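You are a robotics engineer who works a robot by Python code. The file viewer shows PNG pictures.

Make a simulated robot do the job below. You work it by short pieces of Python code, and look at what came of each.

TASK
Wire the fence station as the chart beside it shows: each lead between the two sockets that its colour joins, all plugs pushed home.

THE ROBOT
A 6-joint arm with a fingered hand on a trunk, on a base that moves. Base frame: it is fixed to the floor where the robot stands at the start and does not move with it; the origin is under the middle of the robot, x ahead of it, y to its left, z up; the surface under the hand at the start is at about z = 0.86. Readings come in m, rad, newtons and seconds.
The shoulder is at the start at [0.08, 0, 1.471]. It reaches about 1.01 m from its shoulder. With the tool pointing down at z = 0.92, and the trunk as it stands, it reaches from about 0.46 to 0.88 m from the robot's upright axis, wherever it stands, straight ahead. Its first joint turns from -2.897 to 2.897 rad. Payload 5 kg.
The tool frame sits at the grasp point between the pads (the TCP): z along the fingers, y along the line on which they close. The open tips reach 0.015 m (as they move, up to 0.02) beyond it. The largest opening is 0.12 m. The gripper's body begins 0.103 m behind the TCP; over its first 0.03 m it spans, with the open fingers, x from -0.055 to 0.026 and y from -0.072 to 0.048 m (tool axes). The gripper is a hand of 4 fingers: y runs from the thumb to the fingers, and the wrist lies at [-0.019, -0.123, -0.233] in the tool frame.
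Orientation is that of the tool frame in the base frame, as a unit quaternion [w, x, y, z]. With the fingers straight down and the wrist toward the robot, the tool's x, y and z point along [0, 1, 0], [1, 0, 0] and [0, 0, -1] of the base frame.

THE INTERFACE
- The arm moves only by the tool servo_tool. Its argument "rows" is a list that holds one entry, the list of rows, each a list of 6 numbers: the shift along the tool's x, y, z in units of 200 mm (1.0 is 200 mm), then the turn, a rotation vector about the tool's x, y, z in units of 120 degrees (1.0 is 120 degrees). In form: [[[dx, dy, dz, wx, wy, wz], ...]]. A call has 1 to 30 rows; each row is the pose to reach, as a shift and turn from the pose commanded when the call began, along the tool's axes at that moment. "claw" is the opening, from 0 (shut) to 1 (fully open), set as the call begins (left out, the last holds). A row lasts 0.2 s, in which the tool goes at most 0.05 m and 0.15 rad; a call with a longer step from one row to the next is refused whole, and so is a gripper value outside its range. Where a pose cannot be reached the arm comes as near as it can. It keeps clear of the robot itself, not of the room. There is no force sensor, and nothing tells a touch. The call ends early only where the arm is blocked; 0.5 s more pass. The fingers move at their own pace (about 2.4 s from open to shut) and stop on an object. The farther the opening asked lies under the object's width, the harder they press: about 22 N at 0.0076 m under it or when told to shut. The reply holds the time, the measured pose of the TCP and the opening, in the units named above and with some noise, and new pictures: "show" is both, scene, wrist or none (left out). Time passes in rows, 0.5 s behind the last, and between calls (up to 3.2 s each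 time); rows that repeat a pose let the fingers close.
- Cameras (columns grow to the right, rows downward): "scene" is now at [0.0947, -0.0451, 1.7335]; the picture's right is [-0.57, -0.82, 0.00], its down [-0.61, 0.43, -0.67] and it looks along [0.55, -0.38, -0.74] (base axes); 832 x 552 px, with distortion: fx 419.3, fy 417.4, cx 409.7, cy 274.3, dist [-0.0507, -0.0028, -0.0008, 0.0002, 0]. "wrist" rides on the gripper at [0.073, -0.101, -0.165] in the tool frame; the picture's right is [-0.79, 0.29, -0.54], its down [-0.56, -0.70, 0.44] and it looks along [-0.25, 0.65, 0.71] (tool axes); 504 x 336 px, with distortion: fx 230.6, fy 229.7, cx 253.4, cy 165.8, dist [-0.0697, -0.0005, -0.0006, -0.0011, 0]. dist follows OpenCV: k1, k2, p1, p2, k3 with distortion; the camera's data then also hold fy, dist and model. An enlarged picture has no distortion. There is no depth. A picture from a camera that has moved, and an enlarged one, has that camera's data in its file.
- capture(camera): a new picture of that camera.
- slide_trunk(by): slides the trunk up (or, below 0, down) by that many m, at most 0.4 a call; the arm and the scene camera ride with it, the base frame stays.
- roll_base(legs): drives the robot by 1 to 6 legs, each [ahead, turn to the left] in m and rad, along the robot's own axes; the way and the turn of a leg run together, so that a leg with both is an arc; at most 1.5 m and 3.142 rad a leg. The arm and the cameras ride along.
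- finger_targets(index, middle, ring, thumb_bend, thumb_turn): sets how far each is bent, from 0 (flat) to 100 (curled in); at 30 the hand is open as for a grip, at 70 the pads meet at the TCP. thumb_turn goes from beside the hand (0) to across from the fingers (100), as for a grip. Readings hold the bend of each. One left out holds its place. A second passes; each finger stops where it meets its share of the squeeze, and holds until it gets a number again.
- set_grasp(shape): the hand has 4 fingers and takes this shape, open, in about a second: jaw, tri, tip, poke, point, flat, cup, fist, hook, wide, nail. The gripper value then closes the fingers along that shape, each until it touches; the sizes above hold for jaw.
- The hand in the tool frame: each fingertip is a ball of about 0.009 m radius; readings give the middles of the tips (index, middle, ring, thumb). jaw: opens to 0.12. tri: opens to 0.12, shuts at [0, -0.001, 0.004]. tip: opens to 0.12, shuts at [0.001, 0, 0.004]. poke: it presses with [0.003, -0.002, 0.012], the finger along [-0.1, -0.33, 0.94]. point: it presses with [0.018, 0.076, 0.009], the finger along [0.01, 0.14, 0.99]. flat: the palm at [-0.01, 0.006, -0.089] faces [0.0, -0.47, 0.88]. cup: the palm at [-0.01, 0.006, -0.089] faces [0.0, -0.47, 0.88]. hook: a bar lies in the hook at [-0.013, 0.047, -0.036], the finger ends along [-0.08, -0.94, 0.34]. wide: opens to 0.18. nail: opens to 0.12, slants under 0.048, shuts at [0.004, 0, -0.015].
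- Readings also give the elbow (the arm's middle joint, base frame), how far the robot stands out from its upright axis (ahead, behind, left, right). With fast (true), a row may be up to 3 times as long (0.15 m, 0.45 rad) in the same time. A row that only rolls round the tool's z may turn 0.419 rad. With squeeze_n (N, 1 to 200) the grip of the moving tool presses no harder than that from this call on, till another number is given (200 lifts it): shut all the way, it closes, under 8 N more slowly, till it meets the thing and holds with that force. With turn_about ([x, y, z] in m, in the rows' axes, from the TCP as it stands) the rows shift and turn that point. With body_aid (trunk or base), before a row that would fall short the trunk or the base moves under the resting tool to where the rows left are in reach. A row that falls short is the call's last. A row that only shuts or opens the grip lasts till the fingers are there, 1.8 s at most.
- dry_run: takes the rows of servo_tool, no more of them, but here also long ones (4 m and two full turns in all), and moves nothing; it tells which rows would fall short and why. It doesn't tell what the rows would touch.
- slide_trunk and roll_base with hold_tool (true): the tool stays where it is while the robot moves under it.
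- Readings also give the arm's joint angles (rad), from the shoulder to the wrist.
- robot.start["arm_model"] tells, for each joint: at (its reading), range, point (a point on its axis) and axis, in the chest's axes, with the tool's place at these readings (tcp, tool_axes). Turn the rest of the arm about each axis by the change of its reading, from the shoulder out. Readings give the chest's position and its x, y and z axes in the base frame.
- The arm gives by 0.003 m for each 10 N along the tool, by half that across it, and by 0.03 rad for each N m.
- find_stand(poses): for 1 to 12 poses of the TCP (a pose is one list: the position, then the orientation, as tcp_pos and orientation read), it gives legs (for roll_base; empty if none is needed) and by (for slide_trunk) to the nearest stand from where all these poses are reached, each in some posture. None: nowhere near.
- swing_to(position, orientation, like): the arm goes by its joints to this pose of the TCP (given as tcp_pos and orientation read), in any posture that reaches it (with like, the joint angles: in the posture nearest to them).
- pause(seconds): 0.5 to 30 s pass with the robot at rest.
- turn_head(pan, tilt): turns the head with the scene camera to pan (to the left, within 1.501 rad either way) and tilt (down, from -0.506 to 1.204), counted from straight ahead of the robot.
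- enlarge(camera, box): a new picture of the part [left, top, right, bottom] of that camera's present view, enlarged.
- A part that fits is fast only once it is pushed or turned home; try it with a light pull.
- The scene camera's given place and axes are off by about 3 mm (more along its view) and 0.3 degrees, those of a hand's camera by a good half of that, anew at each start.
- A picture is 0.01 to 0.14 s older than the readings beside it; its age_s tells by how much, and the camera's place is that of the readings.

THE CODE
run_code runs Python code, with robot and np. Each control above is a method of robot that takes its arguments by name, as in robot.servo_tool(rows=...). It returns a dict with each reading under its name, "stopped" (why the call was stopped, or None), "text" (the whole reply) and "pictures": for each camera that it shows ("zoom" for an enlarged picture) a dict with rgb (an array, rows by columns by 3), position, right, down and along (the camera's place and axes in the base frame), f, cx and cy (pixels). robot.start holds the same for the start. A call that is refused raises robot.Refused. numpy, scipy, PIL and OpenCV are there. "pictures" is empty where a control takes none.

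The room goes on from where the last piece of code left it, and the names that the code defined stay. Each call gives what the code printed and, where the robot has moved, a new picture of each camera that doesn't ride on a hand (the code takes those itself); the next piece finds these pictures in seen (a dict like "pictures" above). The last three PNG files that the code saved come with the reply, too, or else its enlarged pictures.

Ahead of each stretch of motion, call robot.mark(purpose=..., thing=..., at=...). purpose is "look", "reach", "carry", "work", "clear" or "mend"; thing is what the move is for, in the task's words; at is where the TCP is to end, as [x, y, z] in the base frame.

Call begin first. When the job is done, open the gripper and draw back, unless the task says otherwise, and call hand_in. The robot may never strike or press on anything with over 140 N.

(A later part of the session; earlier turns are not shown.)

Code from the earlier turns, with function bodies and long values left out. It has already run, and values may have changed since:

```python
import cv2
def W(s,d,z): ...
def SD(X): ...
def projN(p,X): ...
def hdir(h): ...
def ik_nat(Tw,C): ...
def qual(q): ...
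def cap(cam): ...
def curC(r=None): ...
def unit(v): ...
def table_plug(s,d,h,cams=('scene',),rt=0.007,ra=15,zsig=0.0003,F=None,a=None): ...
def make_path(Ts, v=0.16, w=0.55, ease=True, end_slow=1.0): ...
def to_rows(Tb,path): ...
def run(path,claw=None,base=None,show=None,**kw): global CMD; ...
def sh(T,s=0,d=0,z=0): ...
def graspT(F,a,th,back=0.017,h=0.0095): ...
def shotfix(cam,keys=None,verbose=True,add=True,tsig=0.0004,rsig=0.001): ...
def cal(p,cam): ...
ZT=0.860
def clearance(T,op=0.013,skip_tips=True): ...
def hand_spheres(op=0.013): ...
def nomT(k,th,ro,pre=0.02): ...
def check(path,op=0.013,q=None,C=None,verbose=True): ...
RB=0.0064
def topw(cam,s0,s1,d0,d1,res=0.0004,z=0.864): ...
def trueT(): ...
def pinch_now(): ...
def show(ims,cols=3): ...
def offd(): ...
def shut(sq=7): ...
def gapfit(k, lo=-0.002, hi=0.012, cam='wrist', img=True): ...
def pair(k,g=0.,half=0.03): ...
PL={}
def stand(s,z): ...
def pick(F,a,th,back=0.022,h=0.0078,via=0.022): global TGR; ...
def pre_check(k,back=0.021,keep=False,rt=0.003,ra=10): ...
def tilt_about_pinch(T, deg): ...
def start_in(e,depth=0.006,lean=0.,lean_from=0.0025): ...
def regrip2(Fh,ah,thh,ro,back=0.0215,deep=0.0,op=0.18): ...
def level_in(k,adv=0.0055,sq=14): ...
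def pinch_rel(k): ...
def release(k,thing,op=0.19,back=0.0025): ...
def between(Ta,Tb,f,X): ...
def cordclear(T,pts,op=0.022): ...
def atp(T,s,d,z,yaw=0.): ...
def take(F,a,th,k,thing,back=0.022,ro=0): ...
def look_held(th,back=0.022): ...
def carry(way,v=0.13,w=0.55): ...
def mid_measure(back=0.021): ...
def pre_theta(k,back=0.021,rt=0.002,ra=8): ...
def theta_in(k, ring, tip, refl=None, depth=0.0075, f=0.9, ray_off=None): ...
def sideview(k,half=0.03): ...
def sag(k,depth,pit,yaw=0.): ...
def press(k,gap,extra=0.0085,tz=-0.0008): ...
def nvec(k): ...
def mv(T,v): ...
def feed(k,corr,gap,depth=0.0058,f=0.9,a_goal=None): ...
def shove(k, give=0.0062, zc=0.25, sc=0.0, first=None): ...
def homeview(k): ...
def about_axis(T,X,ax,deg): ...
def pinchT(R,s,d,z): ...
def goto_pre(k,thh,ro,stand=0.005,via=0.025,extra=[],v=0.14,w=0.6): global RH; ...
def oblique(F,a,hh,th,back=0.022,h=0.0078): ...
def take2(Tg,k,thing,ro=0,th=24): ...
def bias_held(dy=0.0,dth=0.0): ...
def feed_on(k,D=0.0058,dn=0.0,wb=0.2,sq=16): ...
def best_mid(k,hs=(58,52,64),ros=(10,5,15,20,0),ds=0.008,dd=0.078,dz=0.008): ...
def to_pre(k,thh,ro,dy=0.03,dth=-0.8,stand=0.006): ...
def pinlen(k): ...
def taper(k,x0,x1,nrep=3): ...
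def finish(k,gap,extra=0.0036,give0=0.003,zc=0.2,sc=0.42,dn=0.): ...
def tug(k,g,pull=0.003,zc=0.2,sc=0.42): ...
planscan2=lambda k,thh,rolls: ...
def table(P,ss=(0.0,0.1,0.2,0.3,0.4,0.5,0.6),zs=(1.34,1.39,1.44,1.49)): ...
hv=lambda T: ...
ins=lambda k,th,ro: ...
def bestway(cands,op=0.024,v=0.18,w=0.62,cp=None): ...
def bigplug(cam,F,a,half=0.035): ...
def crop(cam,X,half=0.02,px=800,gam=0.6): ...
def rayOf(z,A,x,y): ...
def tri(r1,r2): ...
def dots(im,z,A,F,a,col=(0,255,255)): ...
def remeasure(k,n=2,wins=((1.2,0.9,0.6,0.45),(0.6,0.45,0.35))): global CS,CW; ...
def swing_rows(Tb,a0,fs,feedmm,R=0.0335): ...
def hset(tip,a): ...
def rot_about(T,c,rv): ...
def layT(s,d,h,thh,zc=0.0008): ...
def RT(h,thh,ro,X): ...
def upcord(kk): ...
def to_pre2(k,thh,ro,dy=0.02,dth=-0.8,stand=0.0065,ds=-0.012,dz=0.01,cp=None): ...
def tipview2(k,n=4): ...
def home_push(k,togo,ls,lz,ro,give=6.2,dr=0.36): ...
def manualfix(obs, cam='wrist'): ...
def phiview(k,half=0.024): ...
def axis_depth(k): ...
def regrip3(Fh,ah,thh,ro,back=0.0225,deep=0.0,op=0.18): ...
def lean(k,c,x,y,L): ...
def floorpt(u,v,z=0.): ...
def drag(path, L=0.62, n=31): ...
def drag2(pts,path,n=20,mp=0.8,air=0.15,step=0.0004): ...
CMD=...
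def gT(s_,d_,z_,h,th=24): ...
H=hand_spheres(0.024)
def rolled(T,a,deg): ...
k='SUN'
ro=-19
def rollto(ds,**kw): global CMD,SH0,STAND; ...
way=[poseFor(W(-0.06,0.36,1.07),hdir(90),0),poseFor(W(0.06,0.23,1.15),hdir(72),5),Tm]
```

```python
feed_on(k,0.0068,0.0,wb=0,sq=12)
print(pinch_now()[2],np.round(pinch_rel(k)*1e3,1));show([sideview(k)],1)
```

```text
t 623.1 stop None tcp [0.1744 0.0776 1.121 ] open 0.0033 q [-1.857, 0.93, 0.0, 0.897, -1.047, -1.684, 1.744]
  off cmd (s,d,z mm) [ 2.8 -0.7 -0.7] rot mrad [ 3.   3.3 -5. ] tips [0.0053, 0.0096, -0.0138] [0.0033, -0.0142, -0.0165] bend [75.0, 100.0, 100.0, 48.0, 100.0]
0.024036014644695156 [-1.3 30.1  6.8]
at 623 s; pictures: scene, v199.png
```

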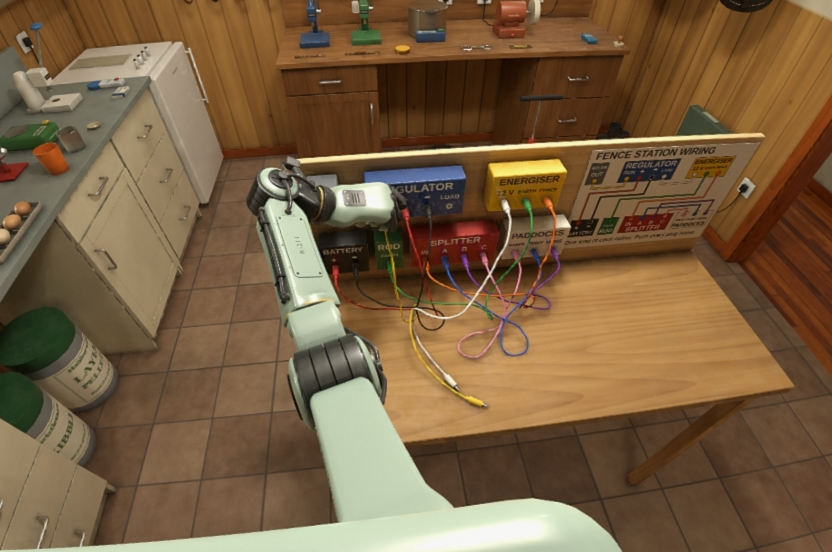

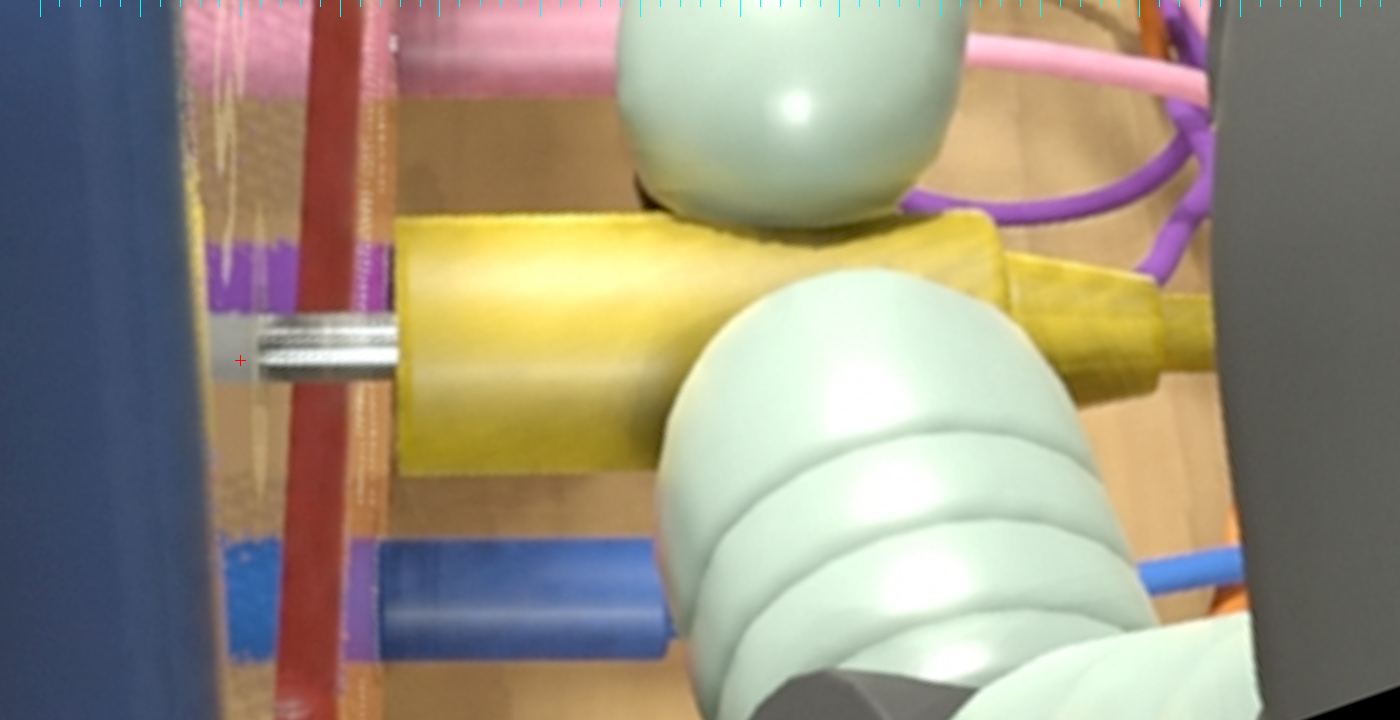

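```python
regrip2(*sag(k,0.0067,2.8),25,ro,back=0.0395,deep=-0.0018,op=0.16)
print(np.round(pinch_rel(k)*1e3,1));show([sideview(k)],1)
```

```text
rows 3 ik err 0.0000 margin 0.33 elbow 0.97 step 0.07 forearm 0.269 q [-1.87  0.8   1.11 -1.06 -1.65  1.7 ] {'table': (0.2506, 11, 2), 'board': (0.0595, 18, 0), 'box': (0.0261, 0, 0), 'plug': (0.0098, 2, 1)}
t 625.5 stop None tcp [0.173  0.0935 1.115 ] open 0.0203 q [-1.866, 0.803, 0.0, 1.11, -1.058, -1.651, 1.696]
  off cmd (s,d,z mm) [1.4 1.  0.9] rot mrad [-1.  -0.9 -1.4] tips [0.0049, 0.019, -0.0138] [0.0028, -0.0202, -0.0177] bend [72.0, 93.0, 95.0, 48.0, 100.0]
 pinch [-2.  45.1 -0.8] goal [-0.6 46.4 -0.6]
[-2.  45.1 -0.8]
at 626 s; pictures: scene, v200.png
```

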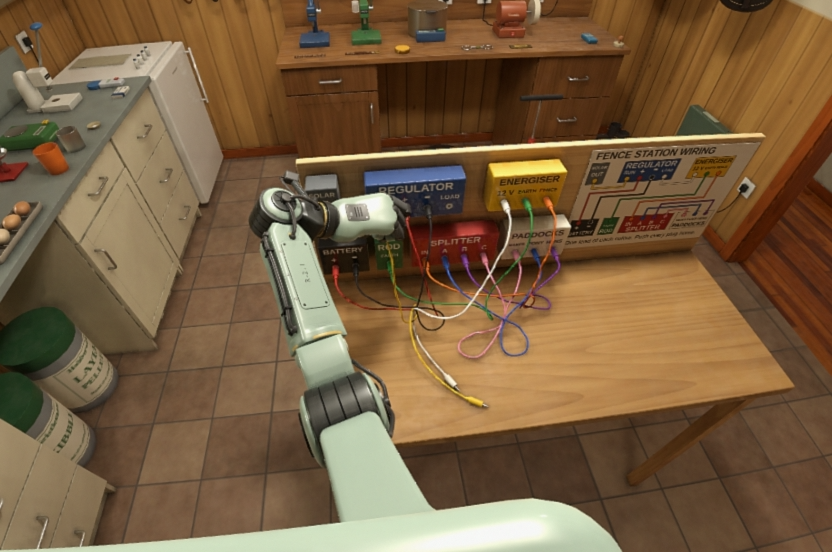

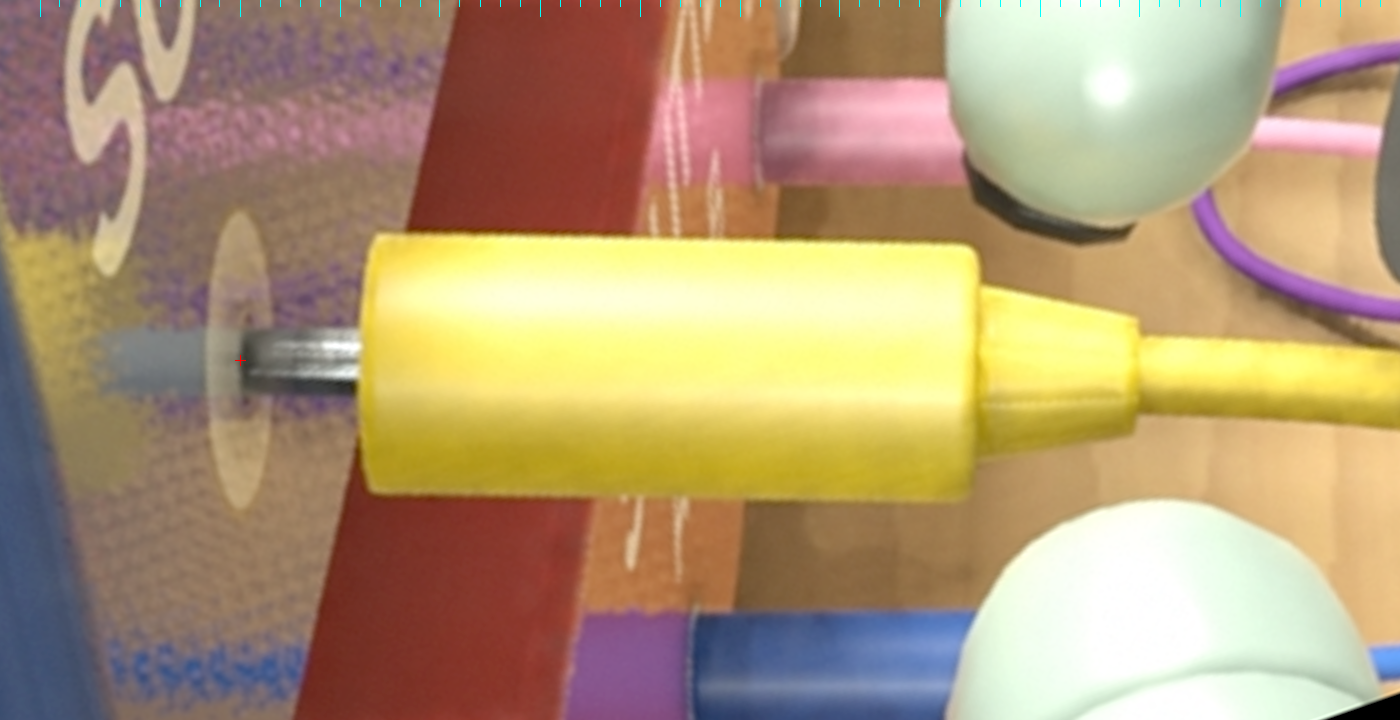

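```python
run([sh(CMD,s=0.0019,d=-0.0005,z=0.0004)]*3,base=CMD,claw=0.0,squeeze_n=12)
print(pinch_now()[2],np.round(pinch_rel(k)*1e3,1))
show([sideview(k)],1)
```

```text
t 626.6 stop None tcp [0.1766 0.0921 1.115 ] open 0.0033 q [-1.862, 0.805, 0.0, 1.107, -1.058, -1.648, 1.698]
  off cmd (s,d,z mm) [3.1 0.  0.5] rot mrad [-3.4 -3.1 -0.2] tips [0.0051, 0.0099, -0.0141] [0.0025, -0.0145, -0.0167] bend [75.0, 93.0, 95.0, 48.0, 100.0]
0.02467549391602932 [ 0.5 43.9 -0.7]
at 627 s; pictures: scene, v201.png
```

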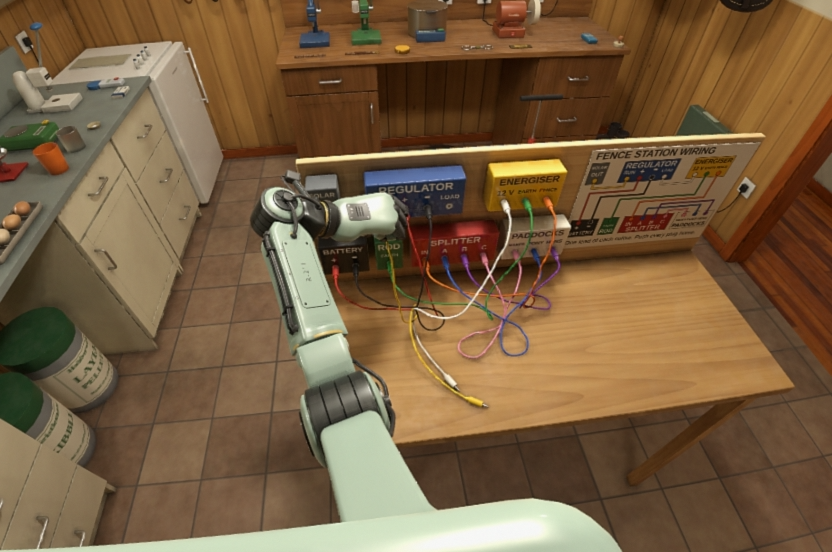

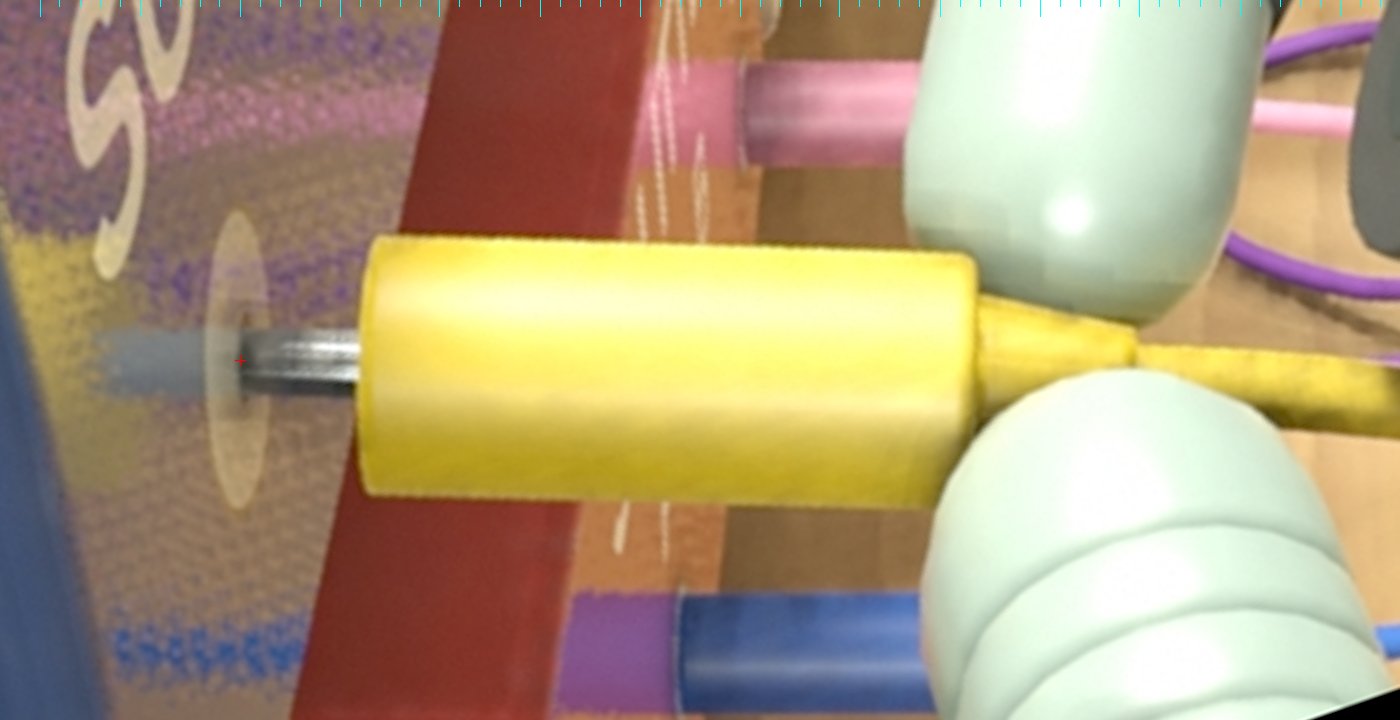

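```python
home_push(k,7.3,-0.2,1.6,ro,give=7)
show([sideview(k)],1)
```

```text
t 627.9 stop None tcp [0.1774 0.085  1.1162] open 0.0011 q [-1.859, 0.838, 0.0, 1.038, -1.056, -1.635, 1.73]
  off cmd (s,d,z mm) [6.2 7.2 1.4] rot mrad [-3.3 -3.1 10.2] tips [0.0067, 0.0083, -0.0144] [0.0017, -0.0127, -0.0171] bend [75.0, 100.0, 100.0, 48.0, 100.0]
0.021755229256433955 [ 1.  38.1 -0.2]
at 628 s; pictures: scene, v202.png
```

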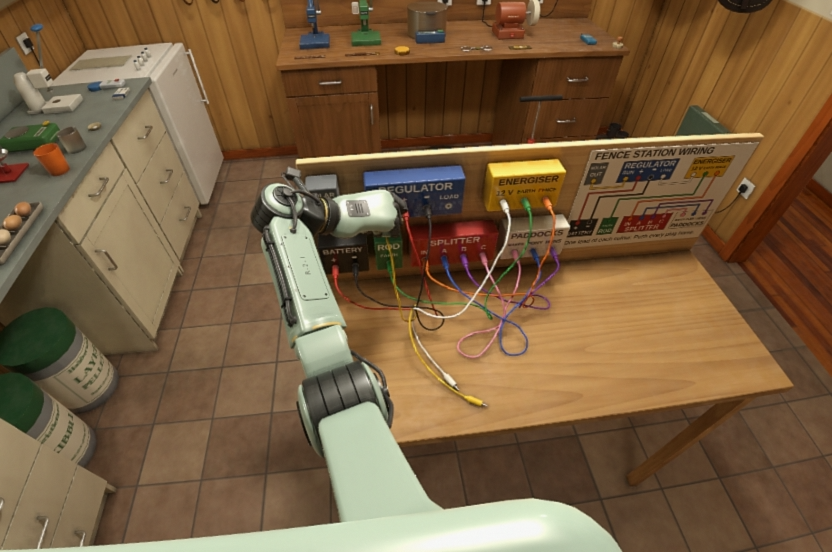

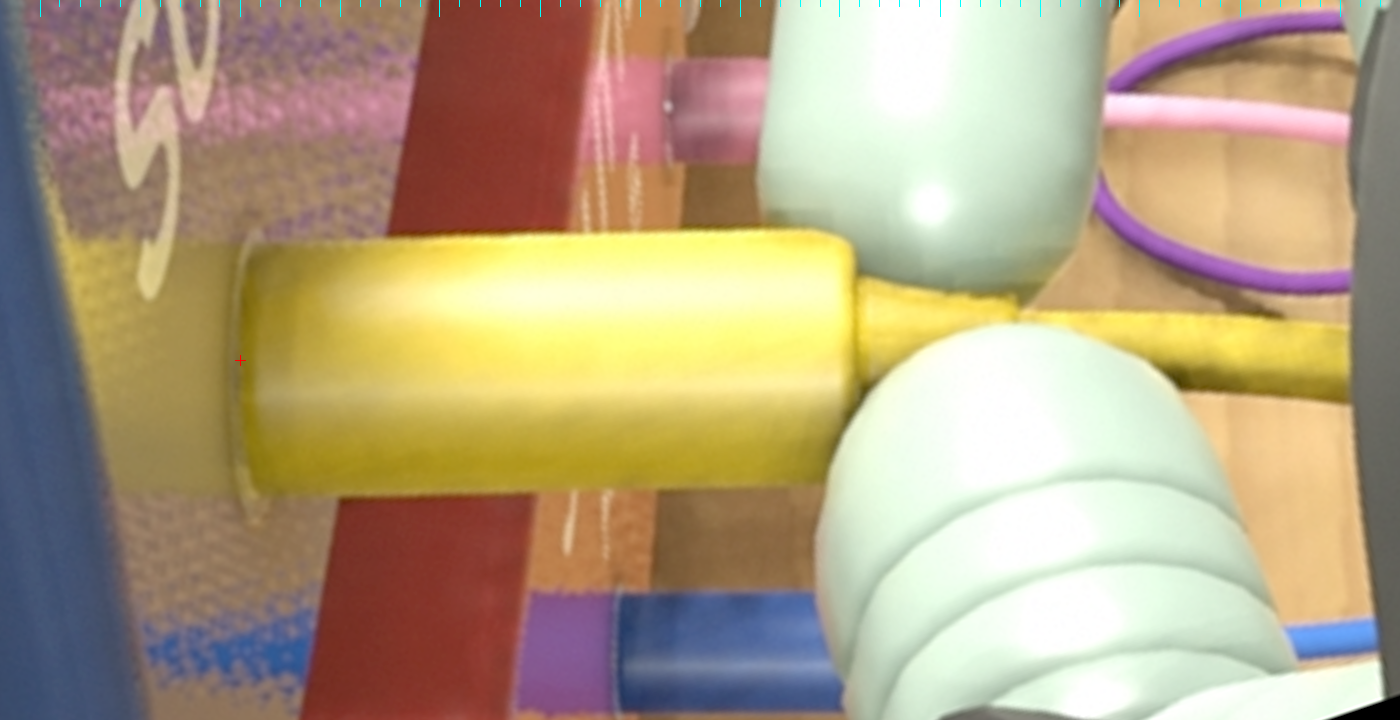

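```python
tug(k,0.007,sc=0.35)
show([sideview(k)],1)
shotfix('scene',add=False,verbose=False)
c1=crop('scene',W(0.24,0.26,0.92),0.13,px=900,gam=0.85)
show([c1[0],topw('scene',0.1,0.5,0.08,0.46,res=0.00042)],2)
```

```text
t 628.8 stop None tcp [0.1763 0.0883 1.1175] open 0.0004 q [-1.859, 0.82, 0.0, 1.084, -1.058, -1.644, 1.707]
  off cmd (s,d,z mm) [2.7 0.5 1.3] rot mrad [-1.8 -1.7  2.5] tips [0.0067, 0.0083, -0.0144] [0.0021, -0.0135, -0.0161] bend [75.0, 100.0, 100.0, 49.0, 100.0]
 pinch [ 0.7 39.8  1.8]
at 629 s; pictures: scene, v203.png, v204.png
```

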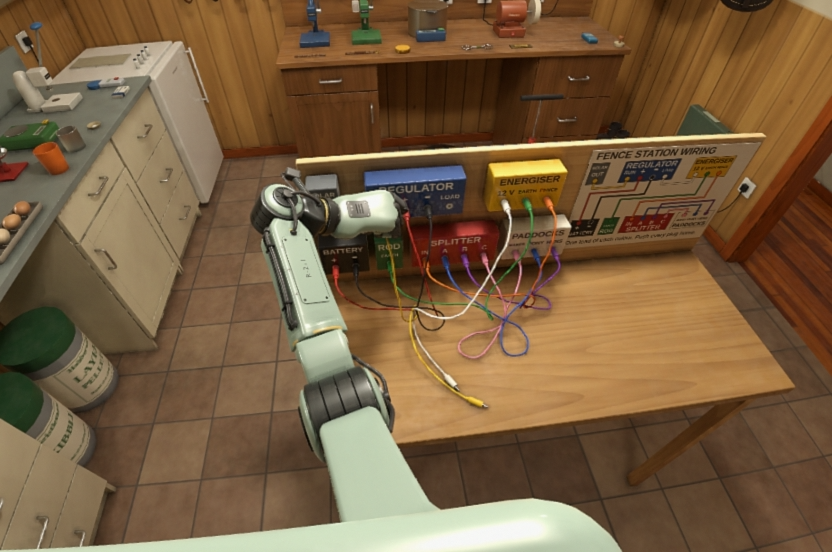

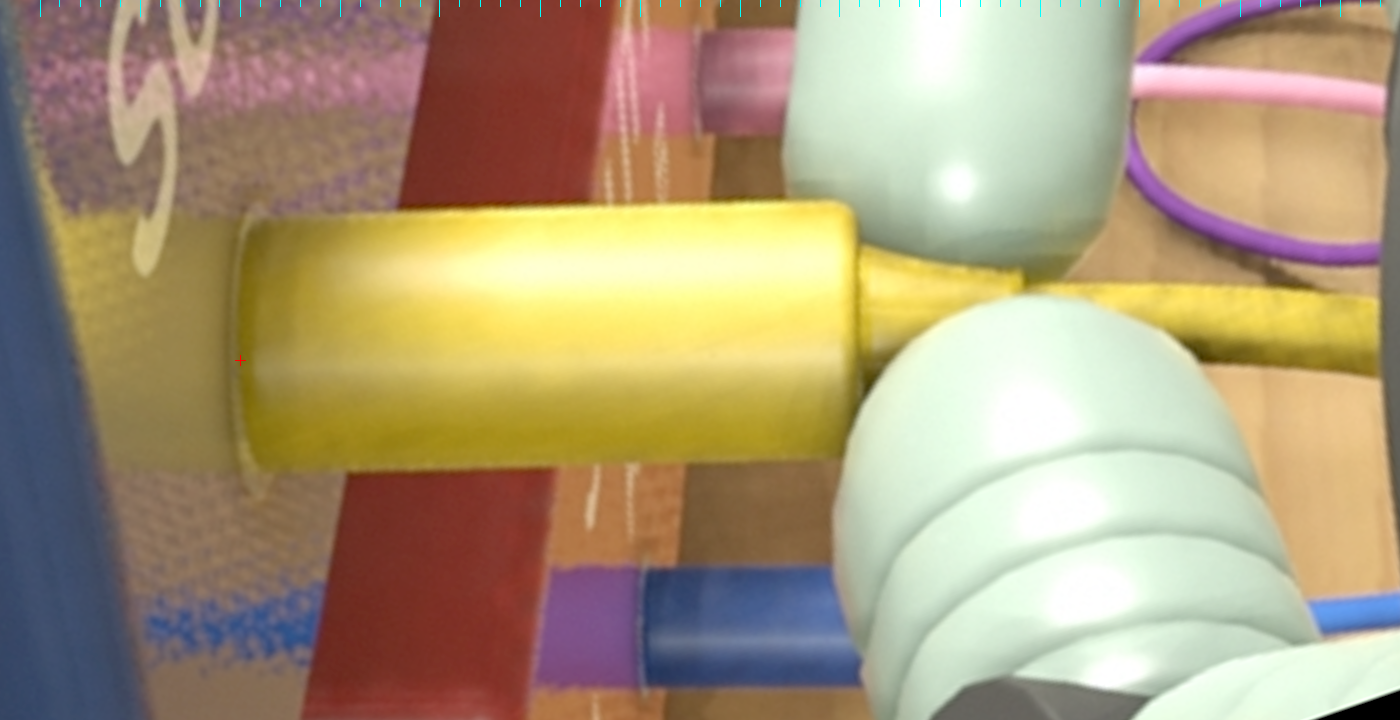

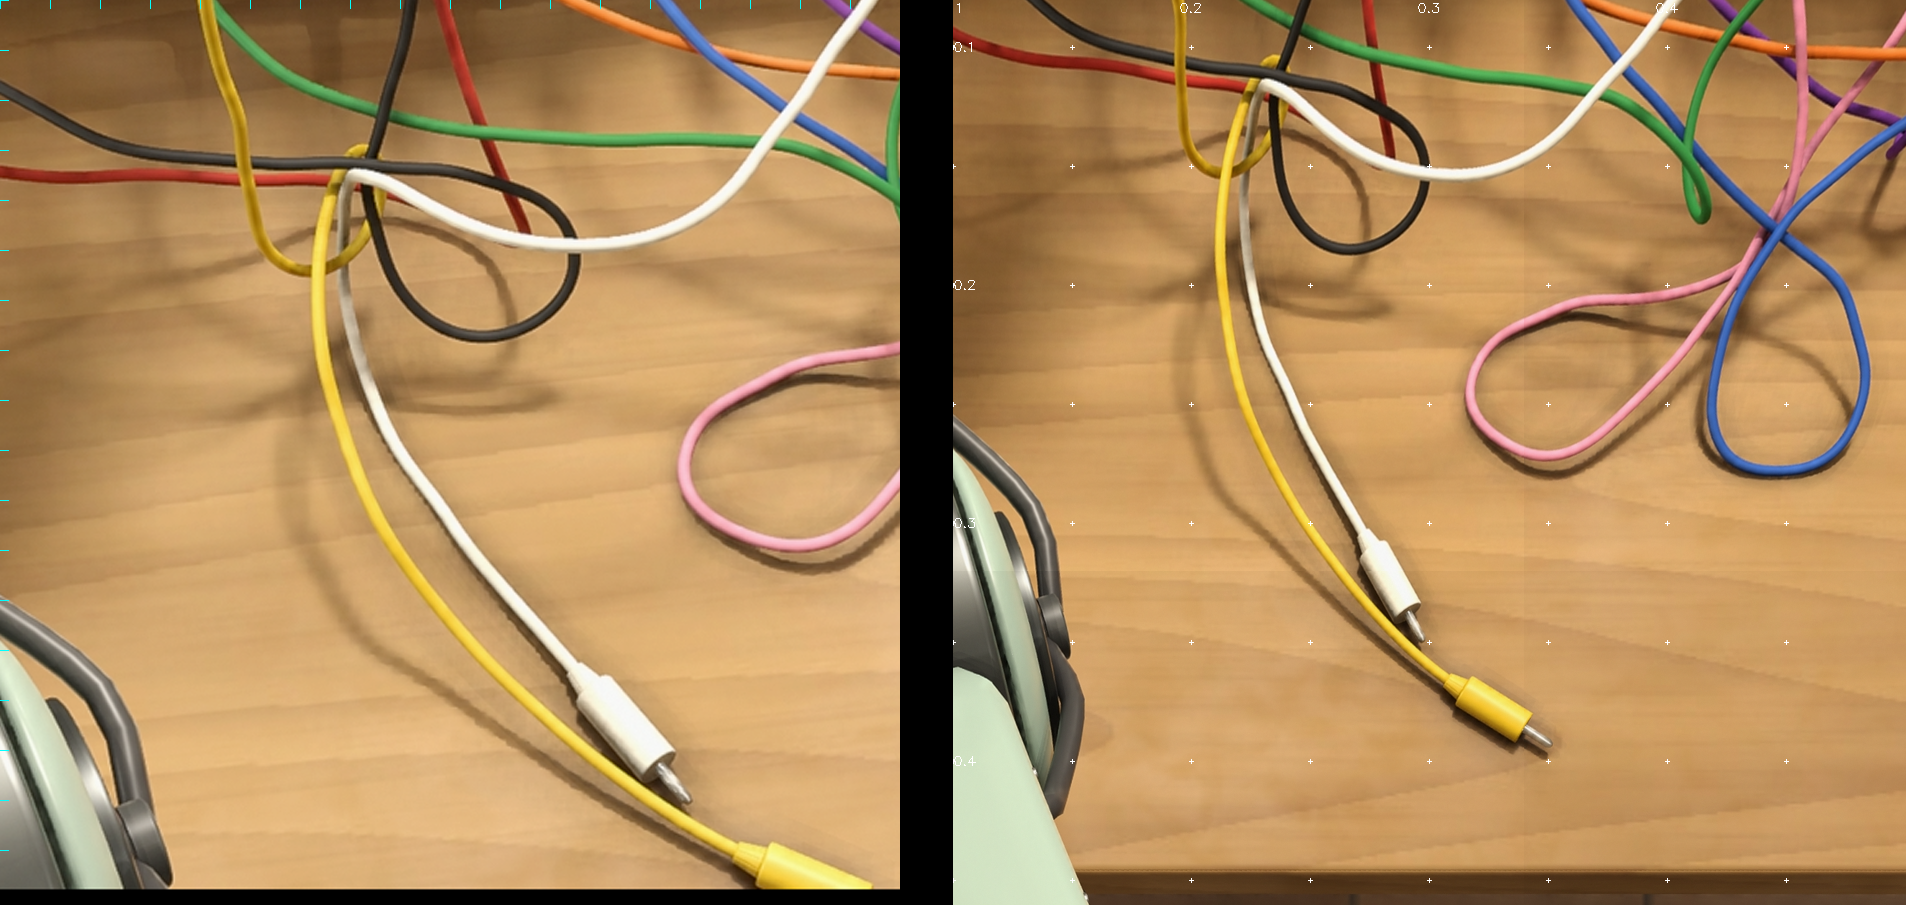

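```python
z2=robot.enlarge(camera='scene',box=[390,290,450,340])['pictures']['zoom']['rgb']
P=cal(cap('wrist'),'wrist');print(projN(P,W(0.23,0.19,0.94)))
show([(255*(cv2.resize(z2,(1100,int(1100*z2.shape[0]/z2.shape[1])))/255.)**0.75).astype(np.uint8)],1)
show([cv2.resize(cap('wrist')['rgb'],None,fx=2,fy=2)],1)
for n_,(s_,d_,h_) in {'W2':(0.284,0.323,-150),'Y2':(0.327,0.379,-123)}.items():
    F_,a_,_=table_plug(s_,d_,h_);PL[n_]=(F_,a_)
```

```text
(np.float64(296.7432539406042), np.float64(300.6730162335046), np.float64(0.33134393446419913))
plug mid [0.2831 0.3253 0.8665] head -150.4 pitch -0.2 score 19.1 ['21:0.17 13:-0.04 4:0.18 6:-0.02 4:-0.00 1:0.28']
plug mid [0.3264 0.3788 0.8665] head -122.1 pitch 0.1 score 20.6 ['28:0.08 6:0.02 5:0.23 6:0.02 4:0.01 1:-0.24']
at 629 s; pictures: v205.png, v206.png
```

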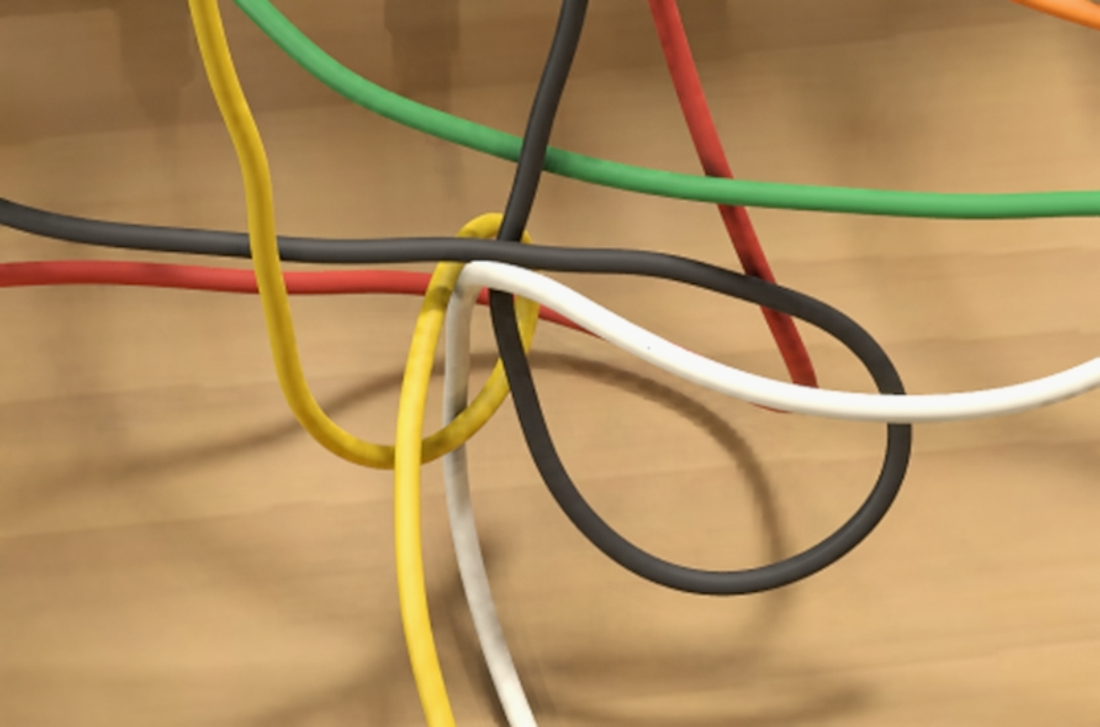

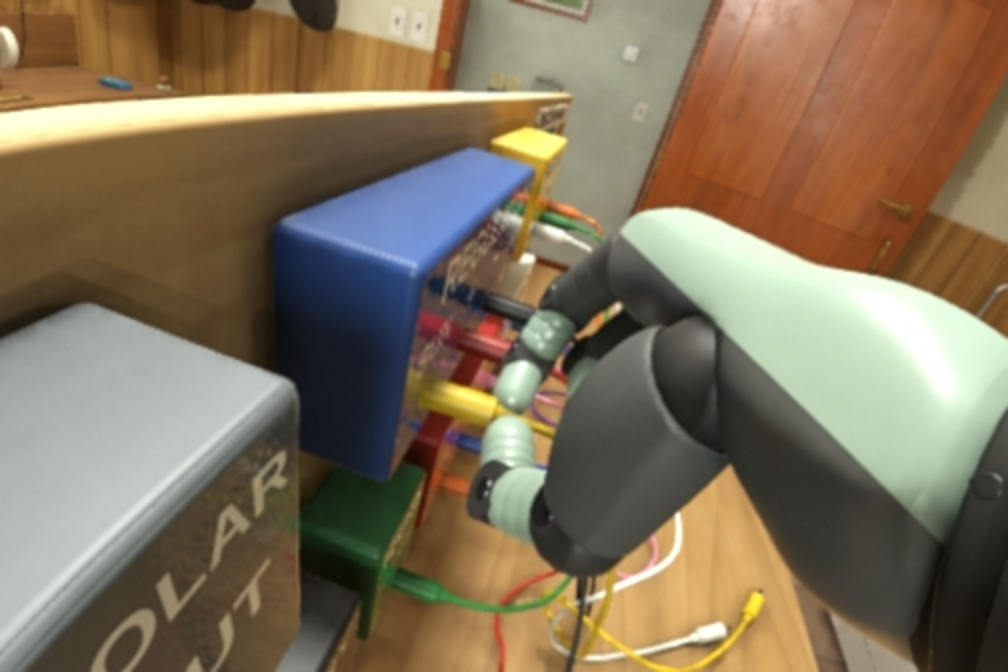

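```python
F,a=PL['Y2'];Fw,aw=PL['W2'];ptsw=[Fw-x*aw for x in np.linspace(-0.013,0.04,8)]
for th in(140,144,148,152):
    Tg=graspT(F,a,th,0.025,0.0078);P=H[:,:3]@Tg[:3,:3].T+Tg[:3,3]
    print(th,clearance(Tg,0.024)['table'],'tips',[round(SD(P[i])[2]-H[i,3]-ZT,4) for i in(0,1)],'W2 %.3f'%(min(min(np.linalg.norm(p-c_) for c_ in ptsw)-r_-RB for p,r_ in zip(P,H[:,3]))),'%.2f %.2f'%(qual(ik_nat(Tg,curC())),qual(ik_nat(sh(Tg,z=0.033),curC()))))
for th in(144,148,152,156,160,165):
    for pre in (0.0312,0.0232):
        T=nomT('OUT',th,0,pre);print(th,pre,clearance(T,0.008)['box'],'%.2f'%qual(ik_nat(T,curC())),end=' | ')
    print()
```

```text
140 (0.0014, 2) tips [np.float64(-0.0024), np.float64(-0.0)] W2 0.018 0.53 0.47
144 (0.0017, 2) tips [np.float64(-0.0024), np.float64(0.0)] W2 0.018 0.55 0.49
148 (0.0019, 2) tips [np.float64(-0.0024), np.float64(0.0)] W2 0.017 0.58 0.51
152 (0.0021, 2) tips [np.float64(-0.0024), np.float64(0.0)] W2 0.017 0.60 0.53
144 0.0312 (0.0059, 7) 0.56 | 144 0.0232 (-0.0021, 7) 0.58 | 
148 0.0312 (0.0028, 7) 0.52 | 148 0.0232 (-0.0052, 7) 0.54 | 
152 0.0312 (-0.0003, 7) 0.49 | 152 0.0232 (-0.0083, 7) 0.51 | 
156 0.0312 (-0.0032, 7) 0.46 | 156 0.0232 (-0.011, 7) 0.49 | 
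160 0.0312 (-0.0061, 7) 0.44 | 160 0.0232 (-0.011, 7) 0.47 | 
165 0.0312 (-0.0095, 7) 0.44 | 165 0.0232 (-0.011, 7) 0.37 |
at 629 s; pictures: none, as the robot has not moved
```

```python
T0_,T1_=release(k,'yellow lead',op=0.17,back=0.0015)
F,a=PL['Y2'];TH=143
Th=sh(graspT(F,a,TH,0.025,0.0078),z=0.035)
cpy=upcord('SUN')+upcord('R+')+[W(.18,.15,1.0),W(.2,.18,.94),W(.26,.22,.92),W(.31,.2,.92),W(.21,.23,.92),W(.23,.29,.895)]
c=[[T0_,T1_,between(T1_,Th,f,W(s_,d_,z_)),Th] for f,s_,d_,z_ in((0.3,0.17,0.2,1.12),(0.2,0.16,0.19,1.14),(0.4,0.2,0.24,1.08),(0.5,0.2,0.27,1.06))]
o=bestway(c,cp=cpy);path=make_path(c[0],v=0.18,w=0.62);ok,q=check(path,0.024)
print(robot.dry_run(rows=[to_rows(T0_,path[:30])])['text'][:120])
if ok and o[0][2]>0.004:
    robot.mark(purpose='reach',thing='yellow lead',at=Th[:3,3].tolist());run(path,base=T0_,claw=0.195)
    shotfix('scene',add=False);shotfix('wrist',add=False,tsig=0.001)
    F2,a2,ims=table_plug(0,0,0,cams=('wrist',),rt=0.004,ra=8,F=F,a=a);show(ims+[cap('wrist')['rgb']],2)
```

```text
t 629.6 stop None tcp [0.176  0.085  1.1176] open 0.0217 q [-1.859, 0.824, 0.0, 1.073, -1.056, -1.641, 1.707]
  off cmd (s,d,z mm) [ 2.4 -1.3  1.4] rot mrad [-3.3 -1.2  0.2] tips [0.0038, 0.0199, -0.0159] [0.0026, -0.0208, -0.0162] bend [72.0, 93.0, 95.0, 48.0, 100.0]
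[(np.float64(0.154), 17, np.float64(0.036)), (np.float64(0.119), 17, np.float64(0.039)), (np.float64(0.2), 16, np.float64(0.032)), (np.float64(0.184), 17, np.float64(0.031))]
rows 17 ik err 0.0001 margin 0.15 elbow 1.09 step 0.16 forearm 0.153 q [-1.63  0.09  1.73 -0.84 -1.52  0.31] {'table': (0.0366, 2, 16), 'board': (0.077, 18, 0), 'box': (0.0315, 0, 0), 'plug': (0.0093, 1, 0)}
every row is in reach
fingertips at the last pose, as now bent (base frame): [[0.497, -0.294, 0.901], [0.489, -0.268, 0.
t 633.5 stop None tcp [0.3315 0.3826 0.8927] open 0.0233 q [-1.621, 0.089, 0.0, 1.735, -0.833, -1.522, 0.298]
  off cmd (s,d,z mm) [3.4 1.5 1. ] rot mrad [ 1.  -0.3  0.7] tips [0.0039, 0.0208, -0.0147] [0.0031, -0.0221, -0.0169] bend [72.0, 93.0, 95.0, 48.0, 100.0]
 fix scene ['OUT', 'LOAD'] [ 0.19  0.12  0.16  0.02 -0.06  0.15] rms 0.02
 fix wrist [] [0. 0. 0. 0. 0. 0.] rms 0.00
plug mid [0.3276 0.3789 0.8661] head -121.7 pitch 0.1 score 23.5 ['27:-0.07 14:-0.04 5:0.09 5:0.00 3:-0.03 3:0.05']
at 633 s; pictures: scene, v207.png
```

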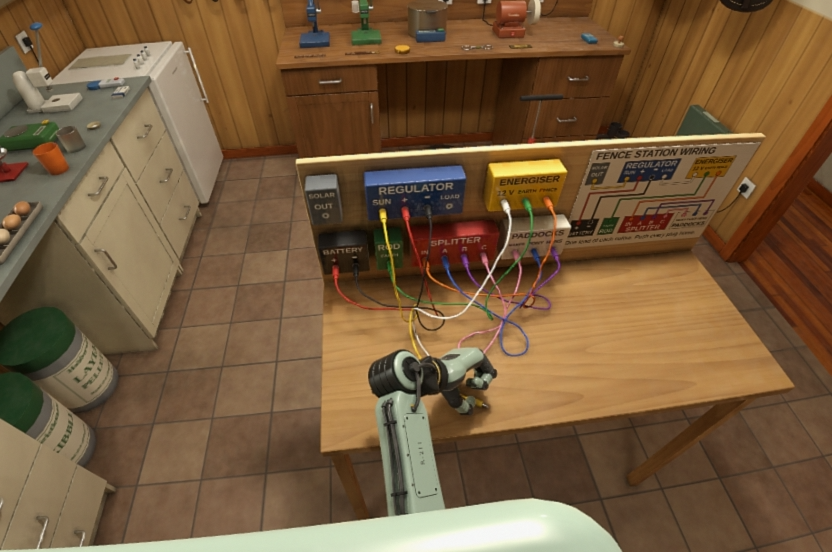

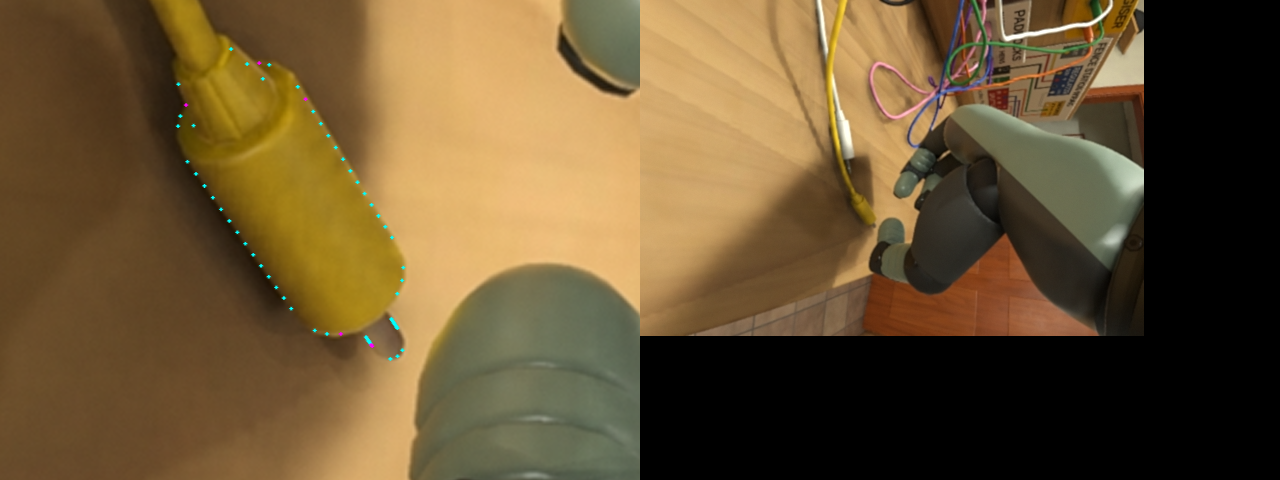

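```python
cam_t=np.array([.077,-.111,-.176]);Hc=hand_spheres(0.005)
def occl(X):
    r=X-cam_t;L=np.linalg.norm(r);r/=L;best=(9,None)
    tips=[(np.array([0.003,-0.015,-0.017])*(1-f)+Hc[11,:3]*f,0.009+0.002*f) for f in np.linspace(0,1,6)]+[(h[:3],h[3]) for h in Hc[9:17]]
    for i,(c_,rr) in enumerate(tips):
        t=(c_-cam_t)@r
        if t<L: best=min(best,(np.linalg.norm(cam_t+t*r-c_)-rr,i))
    return round(best[0]*1e3,1),best[1]
for th in(140,143,146,149,152,156):
    t=np.radians(th);a_=np.array([np.cos(t),0,np.sin(t)]);w_=np.array([np.sin(t),0,-np.cos(t)])
    for off in(0.0035,):
        c0=np.array([0.0042,-0.0028,-0.0153])+off*w_
        print(th,'face',occl(c0+0.025*a_),'tip',occl(c0+0.0386*a_),'socket',occl(c0+0.045*a_),'angle %.0f'%np.degrees(np.arccos(unit(c0+0.035*a_-cam_t)@a_)))
```

```text
140 face (np.float64(-4.9), 1) tip (np.float64(-3.6), 9) socket (np.float64(-5.2), 9) angle 35
143 face (np.float64(-3.8), 1) tip (np.float64(-4.8), 9) socket (np.float64(-6.6), 9) angle 36
146 face (np.float64(-2.8), 1) tip (np.float64(-5.9), 9) socket (np.float64(-7.9), 9) angle 38
149 face (np.float64(-1.7), 1) tip (np.float64(-7.0), 9) socket (np.float64(-9.2), 9) angle 40
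152 face (np.float64(-2.3), 9) tip (np.float64(-8.0), 9) socket (np.float64(-10.4), 9) angle 42
156 face (np.float64(-3.1), 9) tip (np.float64(-9.2), 9) socket (np.float64(-11.9), 9) angle 44
at 633 s; pictures: none, as the robot has not moved
```

```python
from PIL import Image
old=np.array(Image.open('v173.png').convert('RGB'))[800:1136,800:1304]
Pw=cap('wrist');P=cal(Pw,'wrist');T=trueT();outs=[]
for th in(143,148,153):
    t=np.radians(th);a_=np.array([np.cos(t),0,np.sin(t)]);w_=np.array([np.sin(t),0,-np.cos(t)]);c0=np.array([0.0042,-0.0028,-0.0153])+0.004*w_
    im=cv2.resize(old[170:290,190:310],None,fx=5,fy=5,interpolation=cv2.INTER_CUBIC).copy()
    for x,rr,col in((-0.005,RB,(0,255,255)),(0.025,RB,(0,255,255)),(0.0386,0.0017,(255,0,0)),(0.032,0.0017,(255,0,0)),(0.045,0.0075,(0,255,0))):
        for ph in np.linspace(0,6.28,30):
            X=T[:3,:3]@(c0+x*a_+rr*(np.cos(ph)*w_+np.sin(ph)*np.array([0,1,0])))+T[:3,3];u,v,_=projN(P,X);cv2.circle(im,(int((u+.5-190)*5),int((v+.5-170)*5)),1,col,-1)
    outs.append(im)
show(outs,3)
```

```text
at 633 s; pictures: v208.png
```

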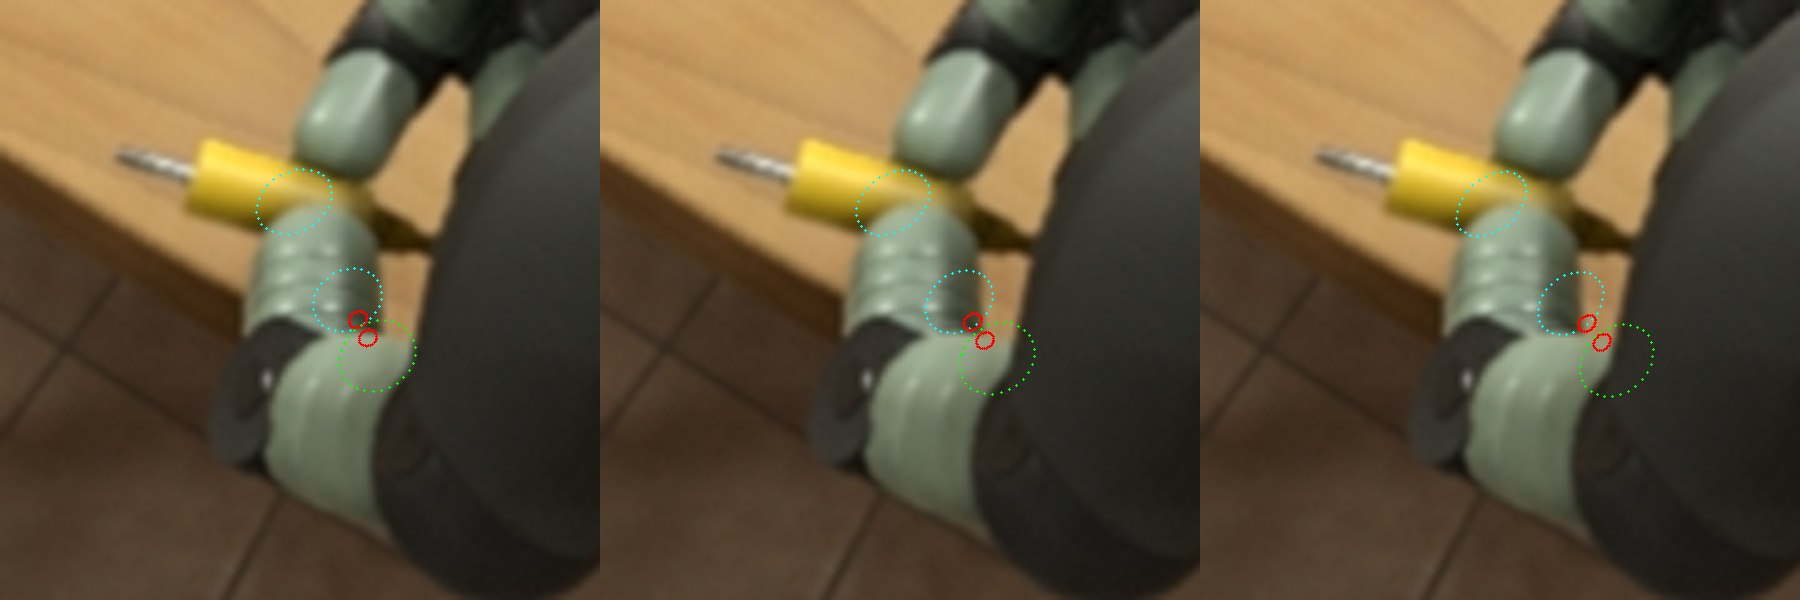

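```python
P_={}
for (s_,d_) in((0.08,0.36),(0.14,0.38),(0.2,0.4)):
    for h in(150,165,180):
        a_=hdir(h);F_=W(s_,d_,ZT+RB)+0.015*a_
        P_['%.2f phi%d'%(s_,h)]=hv(graspT(F_,a_,143,0.025,0.0078))
        P_['%.2f the%d'%(s_,h)]=hv(graspT(F_,a_,24,0.0235,0.0078))
P_['OUT']=ins('OUT',21,0);P_['OUT-8']=ins('OUT',21,-8);P_['LOAD']=ins('LOAD',21,18)
table(P_,ss=(0.184,0.24,0.3,0.36),zs=(1.40,1.445,1.49))
```

```text
0.08 phi150      .   .   .   . |   .   .   .   . |   .   .   .   .
0.08 the150     17  24  31  40 |  26  33  41  49 |  35  42  51  59
0.08 phi165      .   .   .   . |   .   .   .   . |   .   .   .   .
0.08 the165      6  12  20  28 |  15  21  29  38 |  25  32  40  49
0.08 phi180      .   .   .   . |   .   .   .   . |   .   .   .   .
0.08 the180      .   3  10  19 |   7  13  20  30 |  19  25  26   5
0.14 phi150      .   .   .   . |   .   .   .   . |   .   .   .   .
0.14 the150      7  14  22  30 |  16  23  31  39 |  26  33  40  49
0.14 phi165      .   .   .   . |   .   .   .   . |   .   .   .   .
0.14 the165      .   3  10  18 |   6  12  19  27 |  16  22  29  37
0.14 phi180      .   .   .   . |   .   .   .   . |   .   .   .   .
0.14 the180      .   .   0   8 |   .   3   9  17 |   9  14  21  28
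0.20 phi150      .   .   .   . |   .   .   .   . |   .   .   .   .
0.20 the150      .   5  12  20 |   8  14  21  29 |  18  23  30  39
0.20 phi165      .   .   .   . |   .   .   .   . |   .   .   .   .
0.20 the165      .   .   0   8 |   .   3   9  17 |   8  13  19  27
0.20 phi180      .   .   .   . |   .   .   .   . |   .   .   .   .
0.20 the180      .   .   .   . |   .   .   0   7 |   1   5  10  17
OUT             14  15   .   . |  20  22   .   . |  27  27   .   .
OUT-8           16  18   .   . |  22  17   .   . |  29   .   .   .
LOAD            15  11   9   8 |  23  19  17  15 |  31  28  25  24
at 633 s; pictures: none, as the robot has not moved
```

```python
P_={}
for (s_,d_) in((0.10,0.27),(0.10,0.34),(0.25,0.38),(0.38,0.35)):
    for h in(-45,-25,-5,15):
        a_=hdir(h);F_=W(s_,d_,ZT+RB)+0.015*a_
        P_['%.2f %.2f p%d'%(s_,d_,h)]=hv(graspT(F_,a_,143,0.025,0.0078))
        P_['%.2f %.2f t%d'%(s_,d_,h)]=hv(graspT(F_,a_,24,0.0235,0.0078))
table(P_,ss=(0.1,0.184,0.24),zs=(1.445,1.49))
```

```text
0.10 0.27 p-45  77  79  83 |  89  91  95
0.10 0.27 t-45   4   3   . |  16   .   .
0.10 0.27 p-25  81  80  82 |  94  92  94
0.10 0.27 t-25  17  12  10 |  27  22  22
0.10 0.27 p-5   65  77  85 |  75  87  95
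0.10 0.27 t-5   37  29  25 |  47  39  35
0.10 0.27 p15   40  51  59 |  49  60  68
0.10 0.27 t15   61  51  46 |  71  61  56
0.10 0.34 p-45  59  61  66 |  71  74  78
0.10 0.34 t-45   .   .   . |   2   .   .
0.10 0.34 p-25  63  62  64 |  75  74  76
0.10 0.34 t-25   8   0   . |  18  10   8
0.10 0.34 p-5   60  69  69 |  69  82  82
0.10 0.34 t-5   31  20  15 |  40  29  24
0.10 0.34 p15   33  46  55 |  41  55  64
0.10 0.34 t15   57  44  37 |  67  54  47
0.25 0.38 p-45  59  52  50 |  71  65  63
0.25 0.38 t-45   5   .   . |  15   4   .
0.25 0.38 p-25  61  59  54 |  70  71  67
0.25 0.38 t-25  27  14   6 |  37  23  15
0.25 0.38 p-5   33  45  55 |  42  54  64
0.25 0.38 t-5   54  39  29 |  64  49  39
0.25 0.38 p15    9  19  27 |  18  27  35
0.25 0.38 t15   57  56  57 |  70  68  67
0.38 0.35 p-45  78  71  64 |  88  83  77
0.38 0.35 t-45  26  14   6 |  36  23  16
0.38 0.35 p-25  52  59  66 |  61  68  75
0.38 0.35 t-25  49  36  27 |  59  45  36
0.38 0.35 p-5   29  33  39 |  37  41  47
0.38 0.35 t-5   73  61  52 |  84  71  62
0.38 0.35 p15   10  11  15 |   4  20  23
0.38 0.35 t15   76  67  64 |  89  79  76
at 633 s; pictures: none, as the robot has not moved
```

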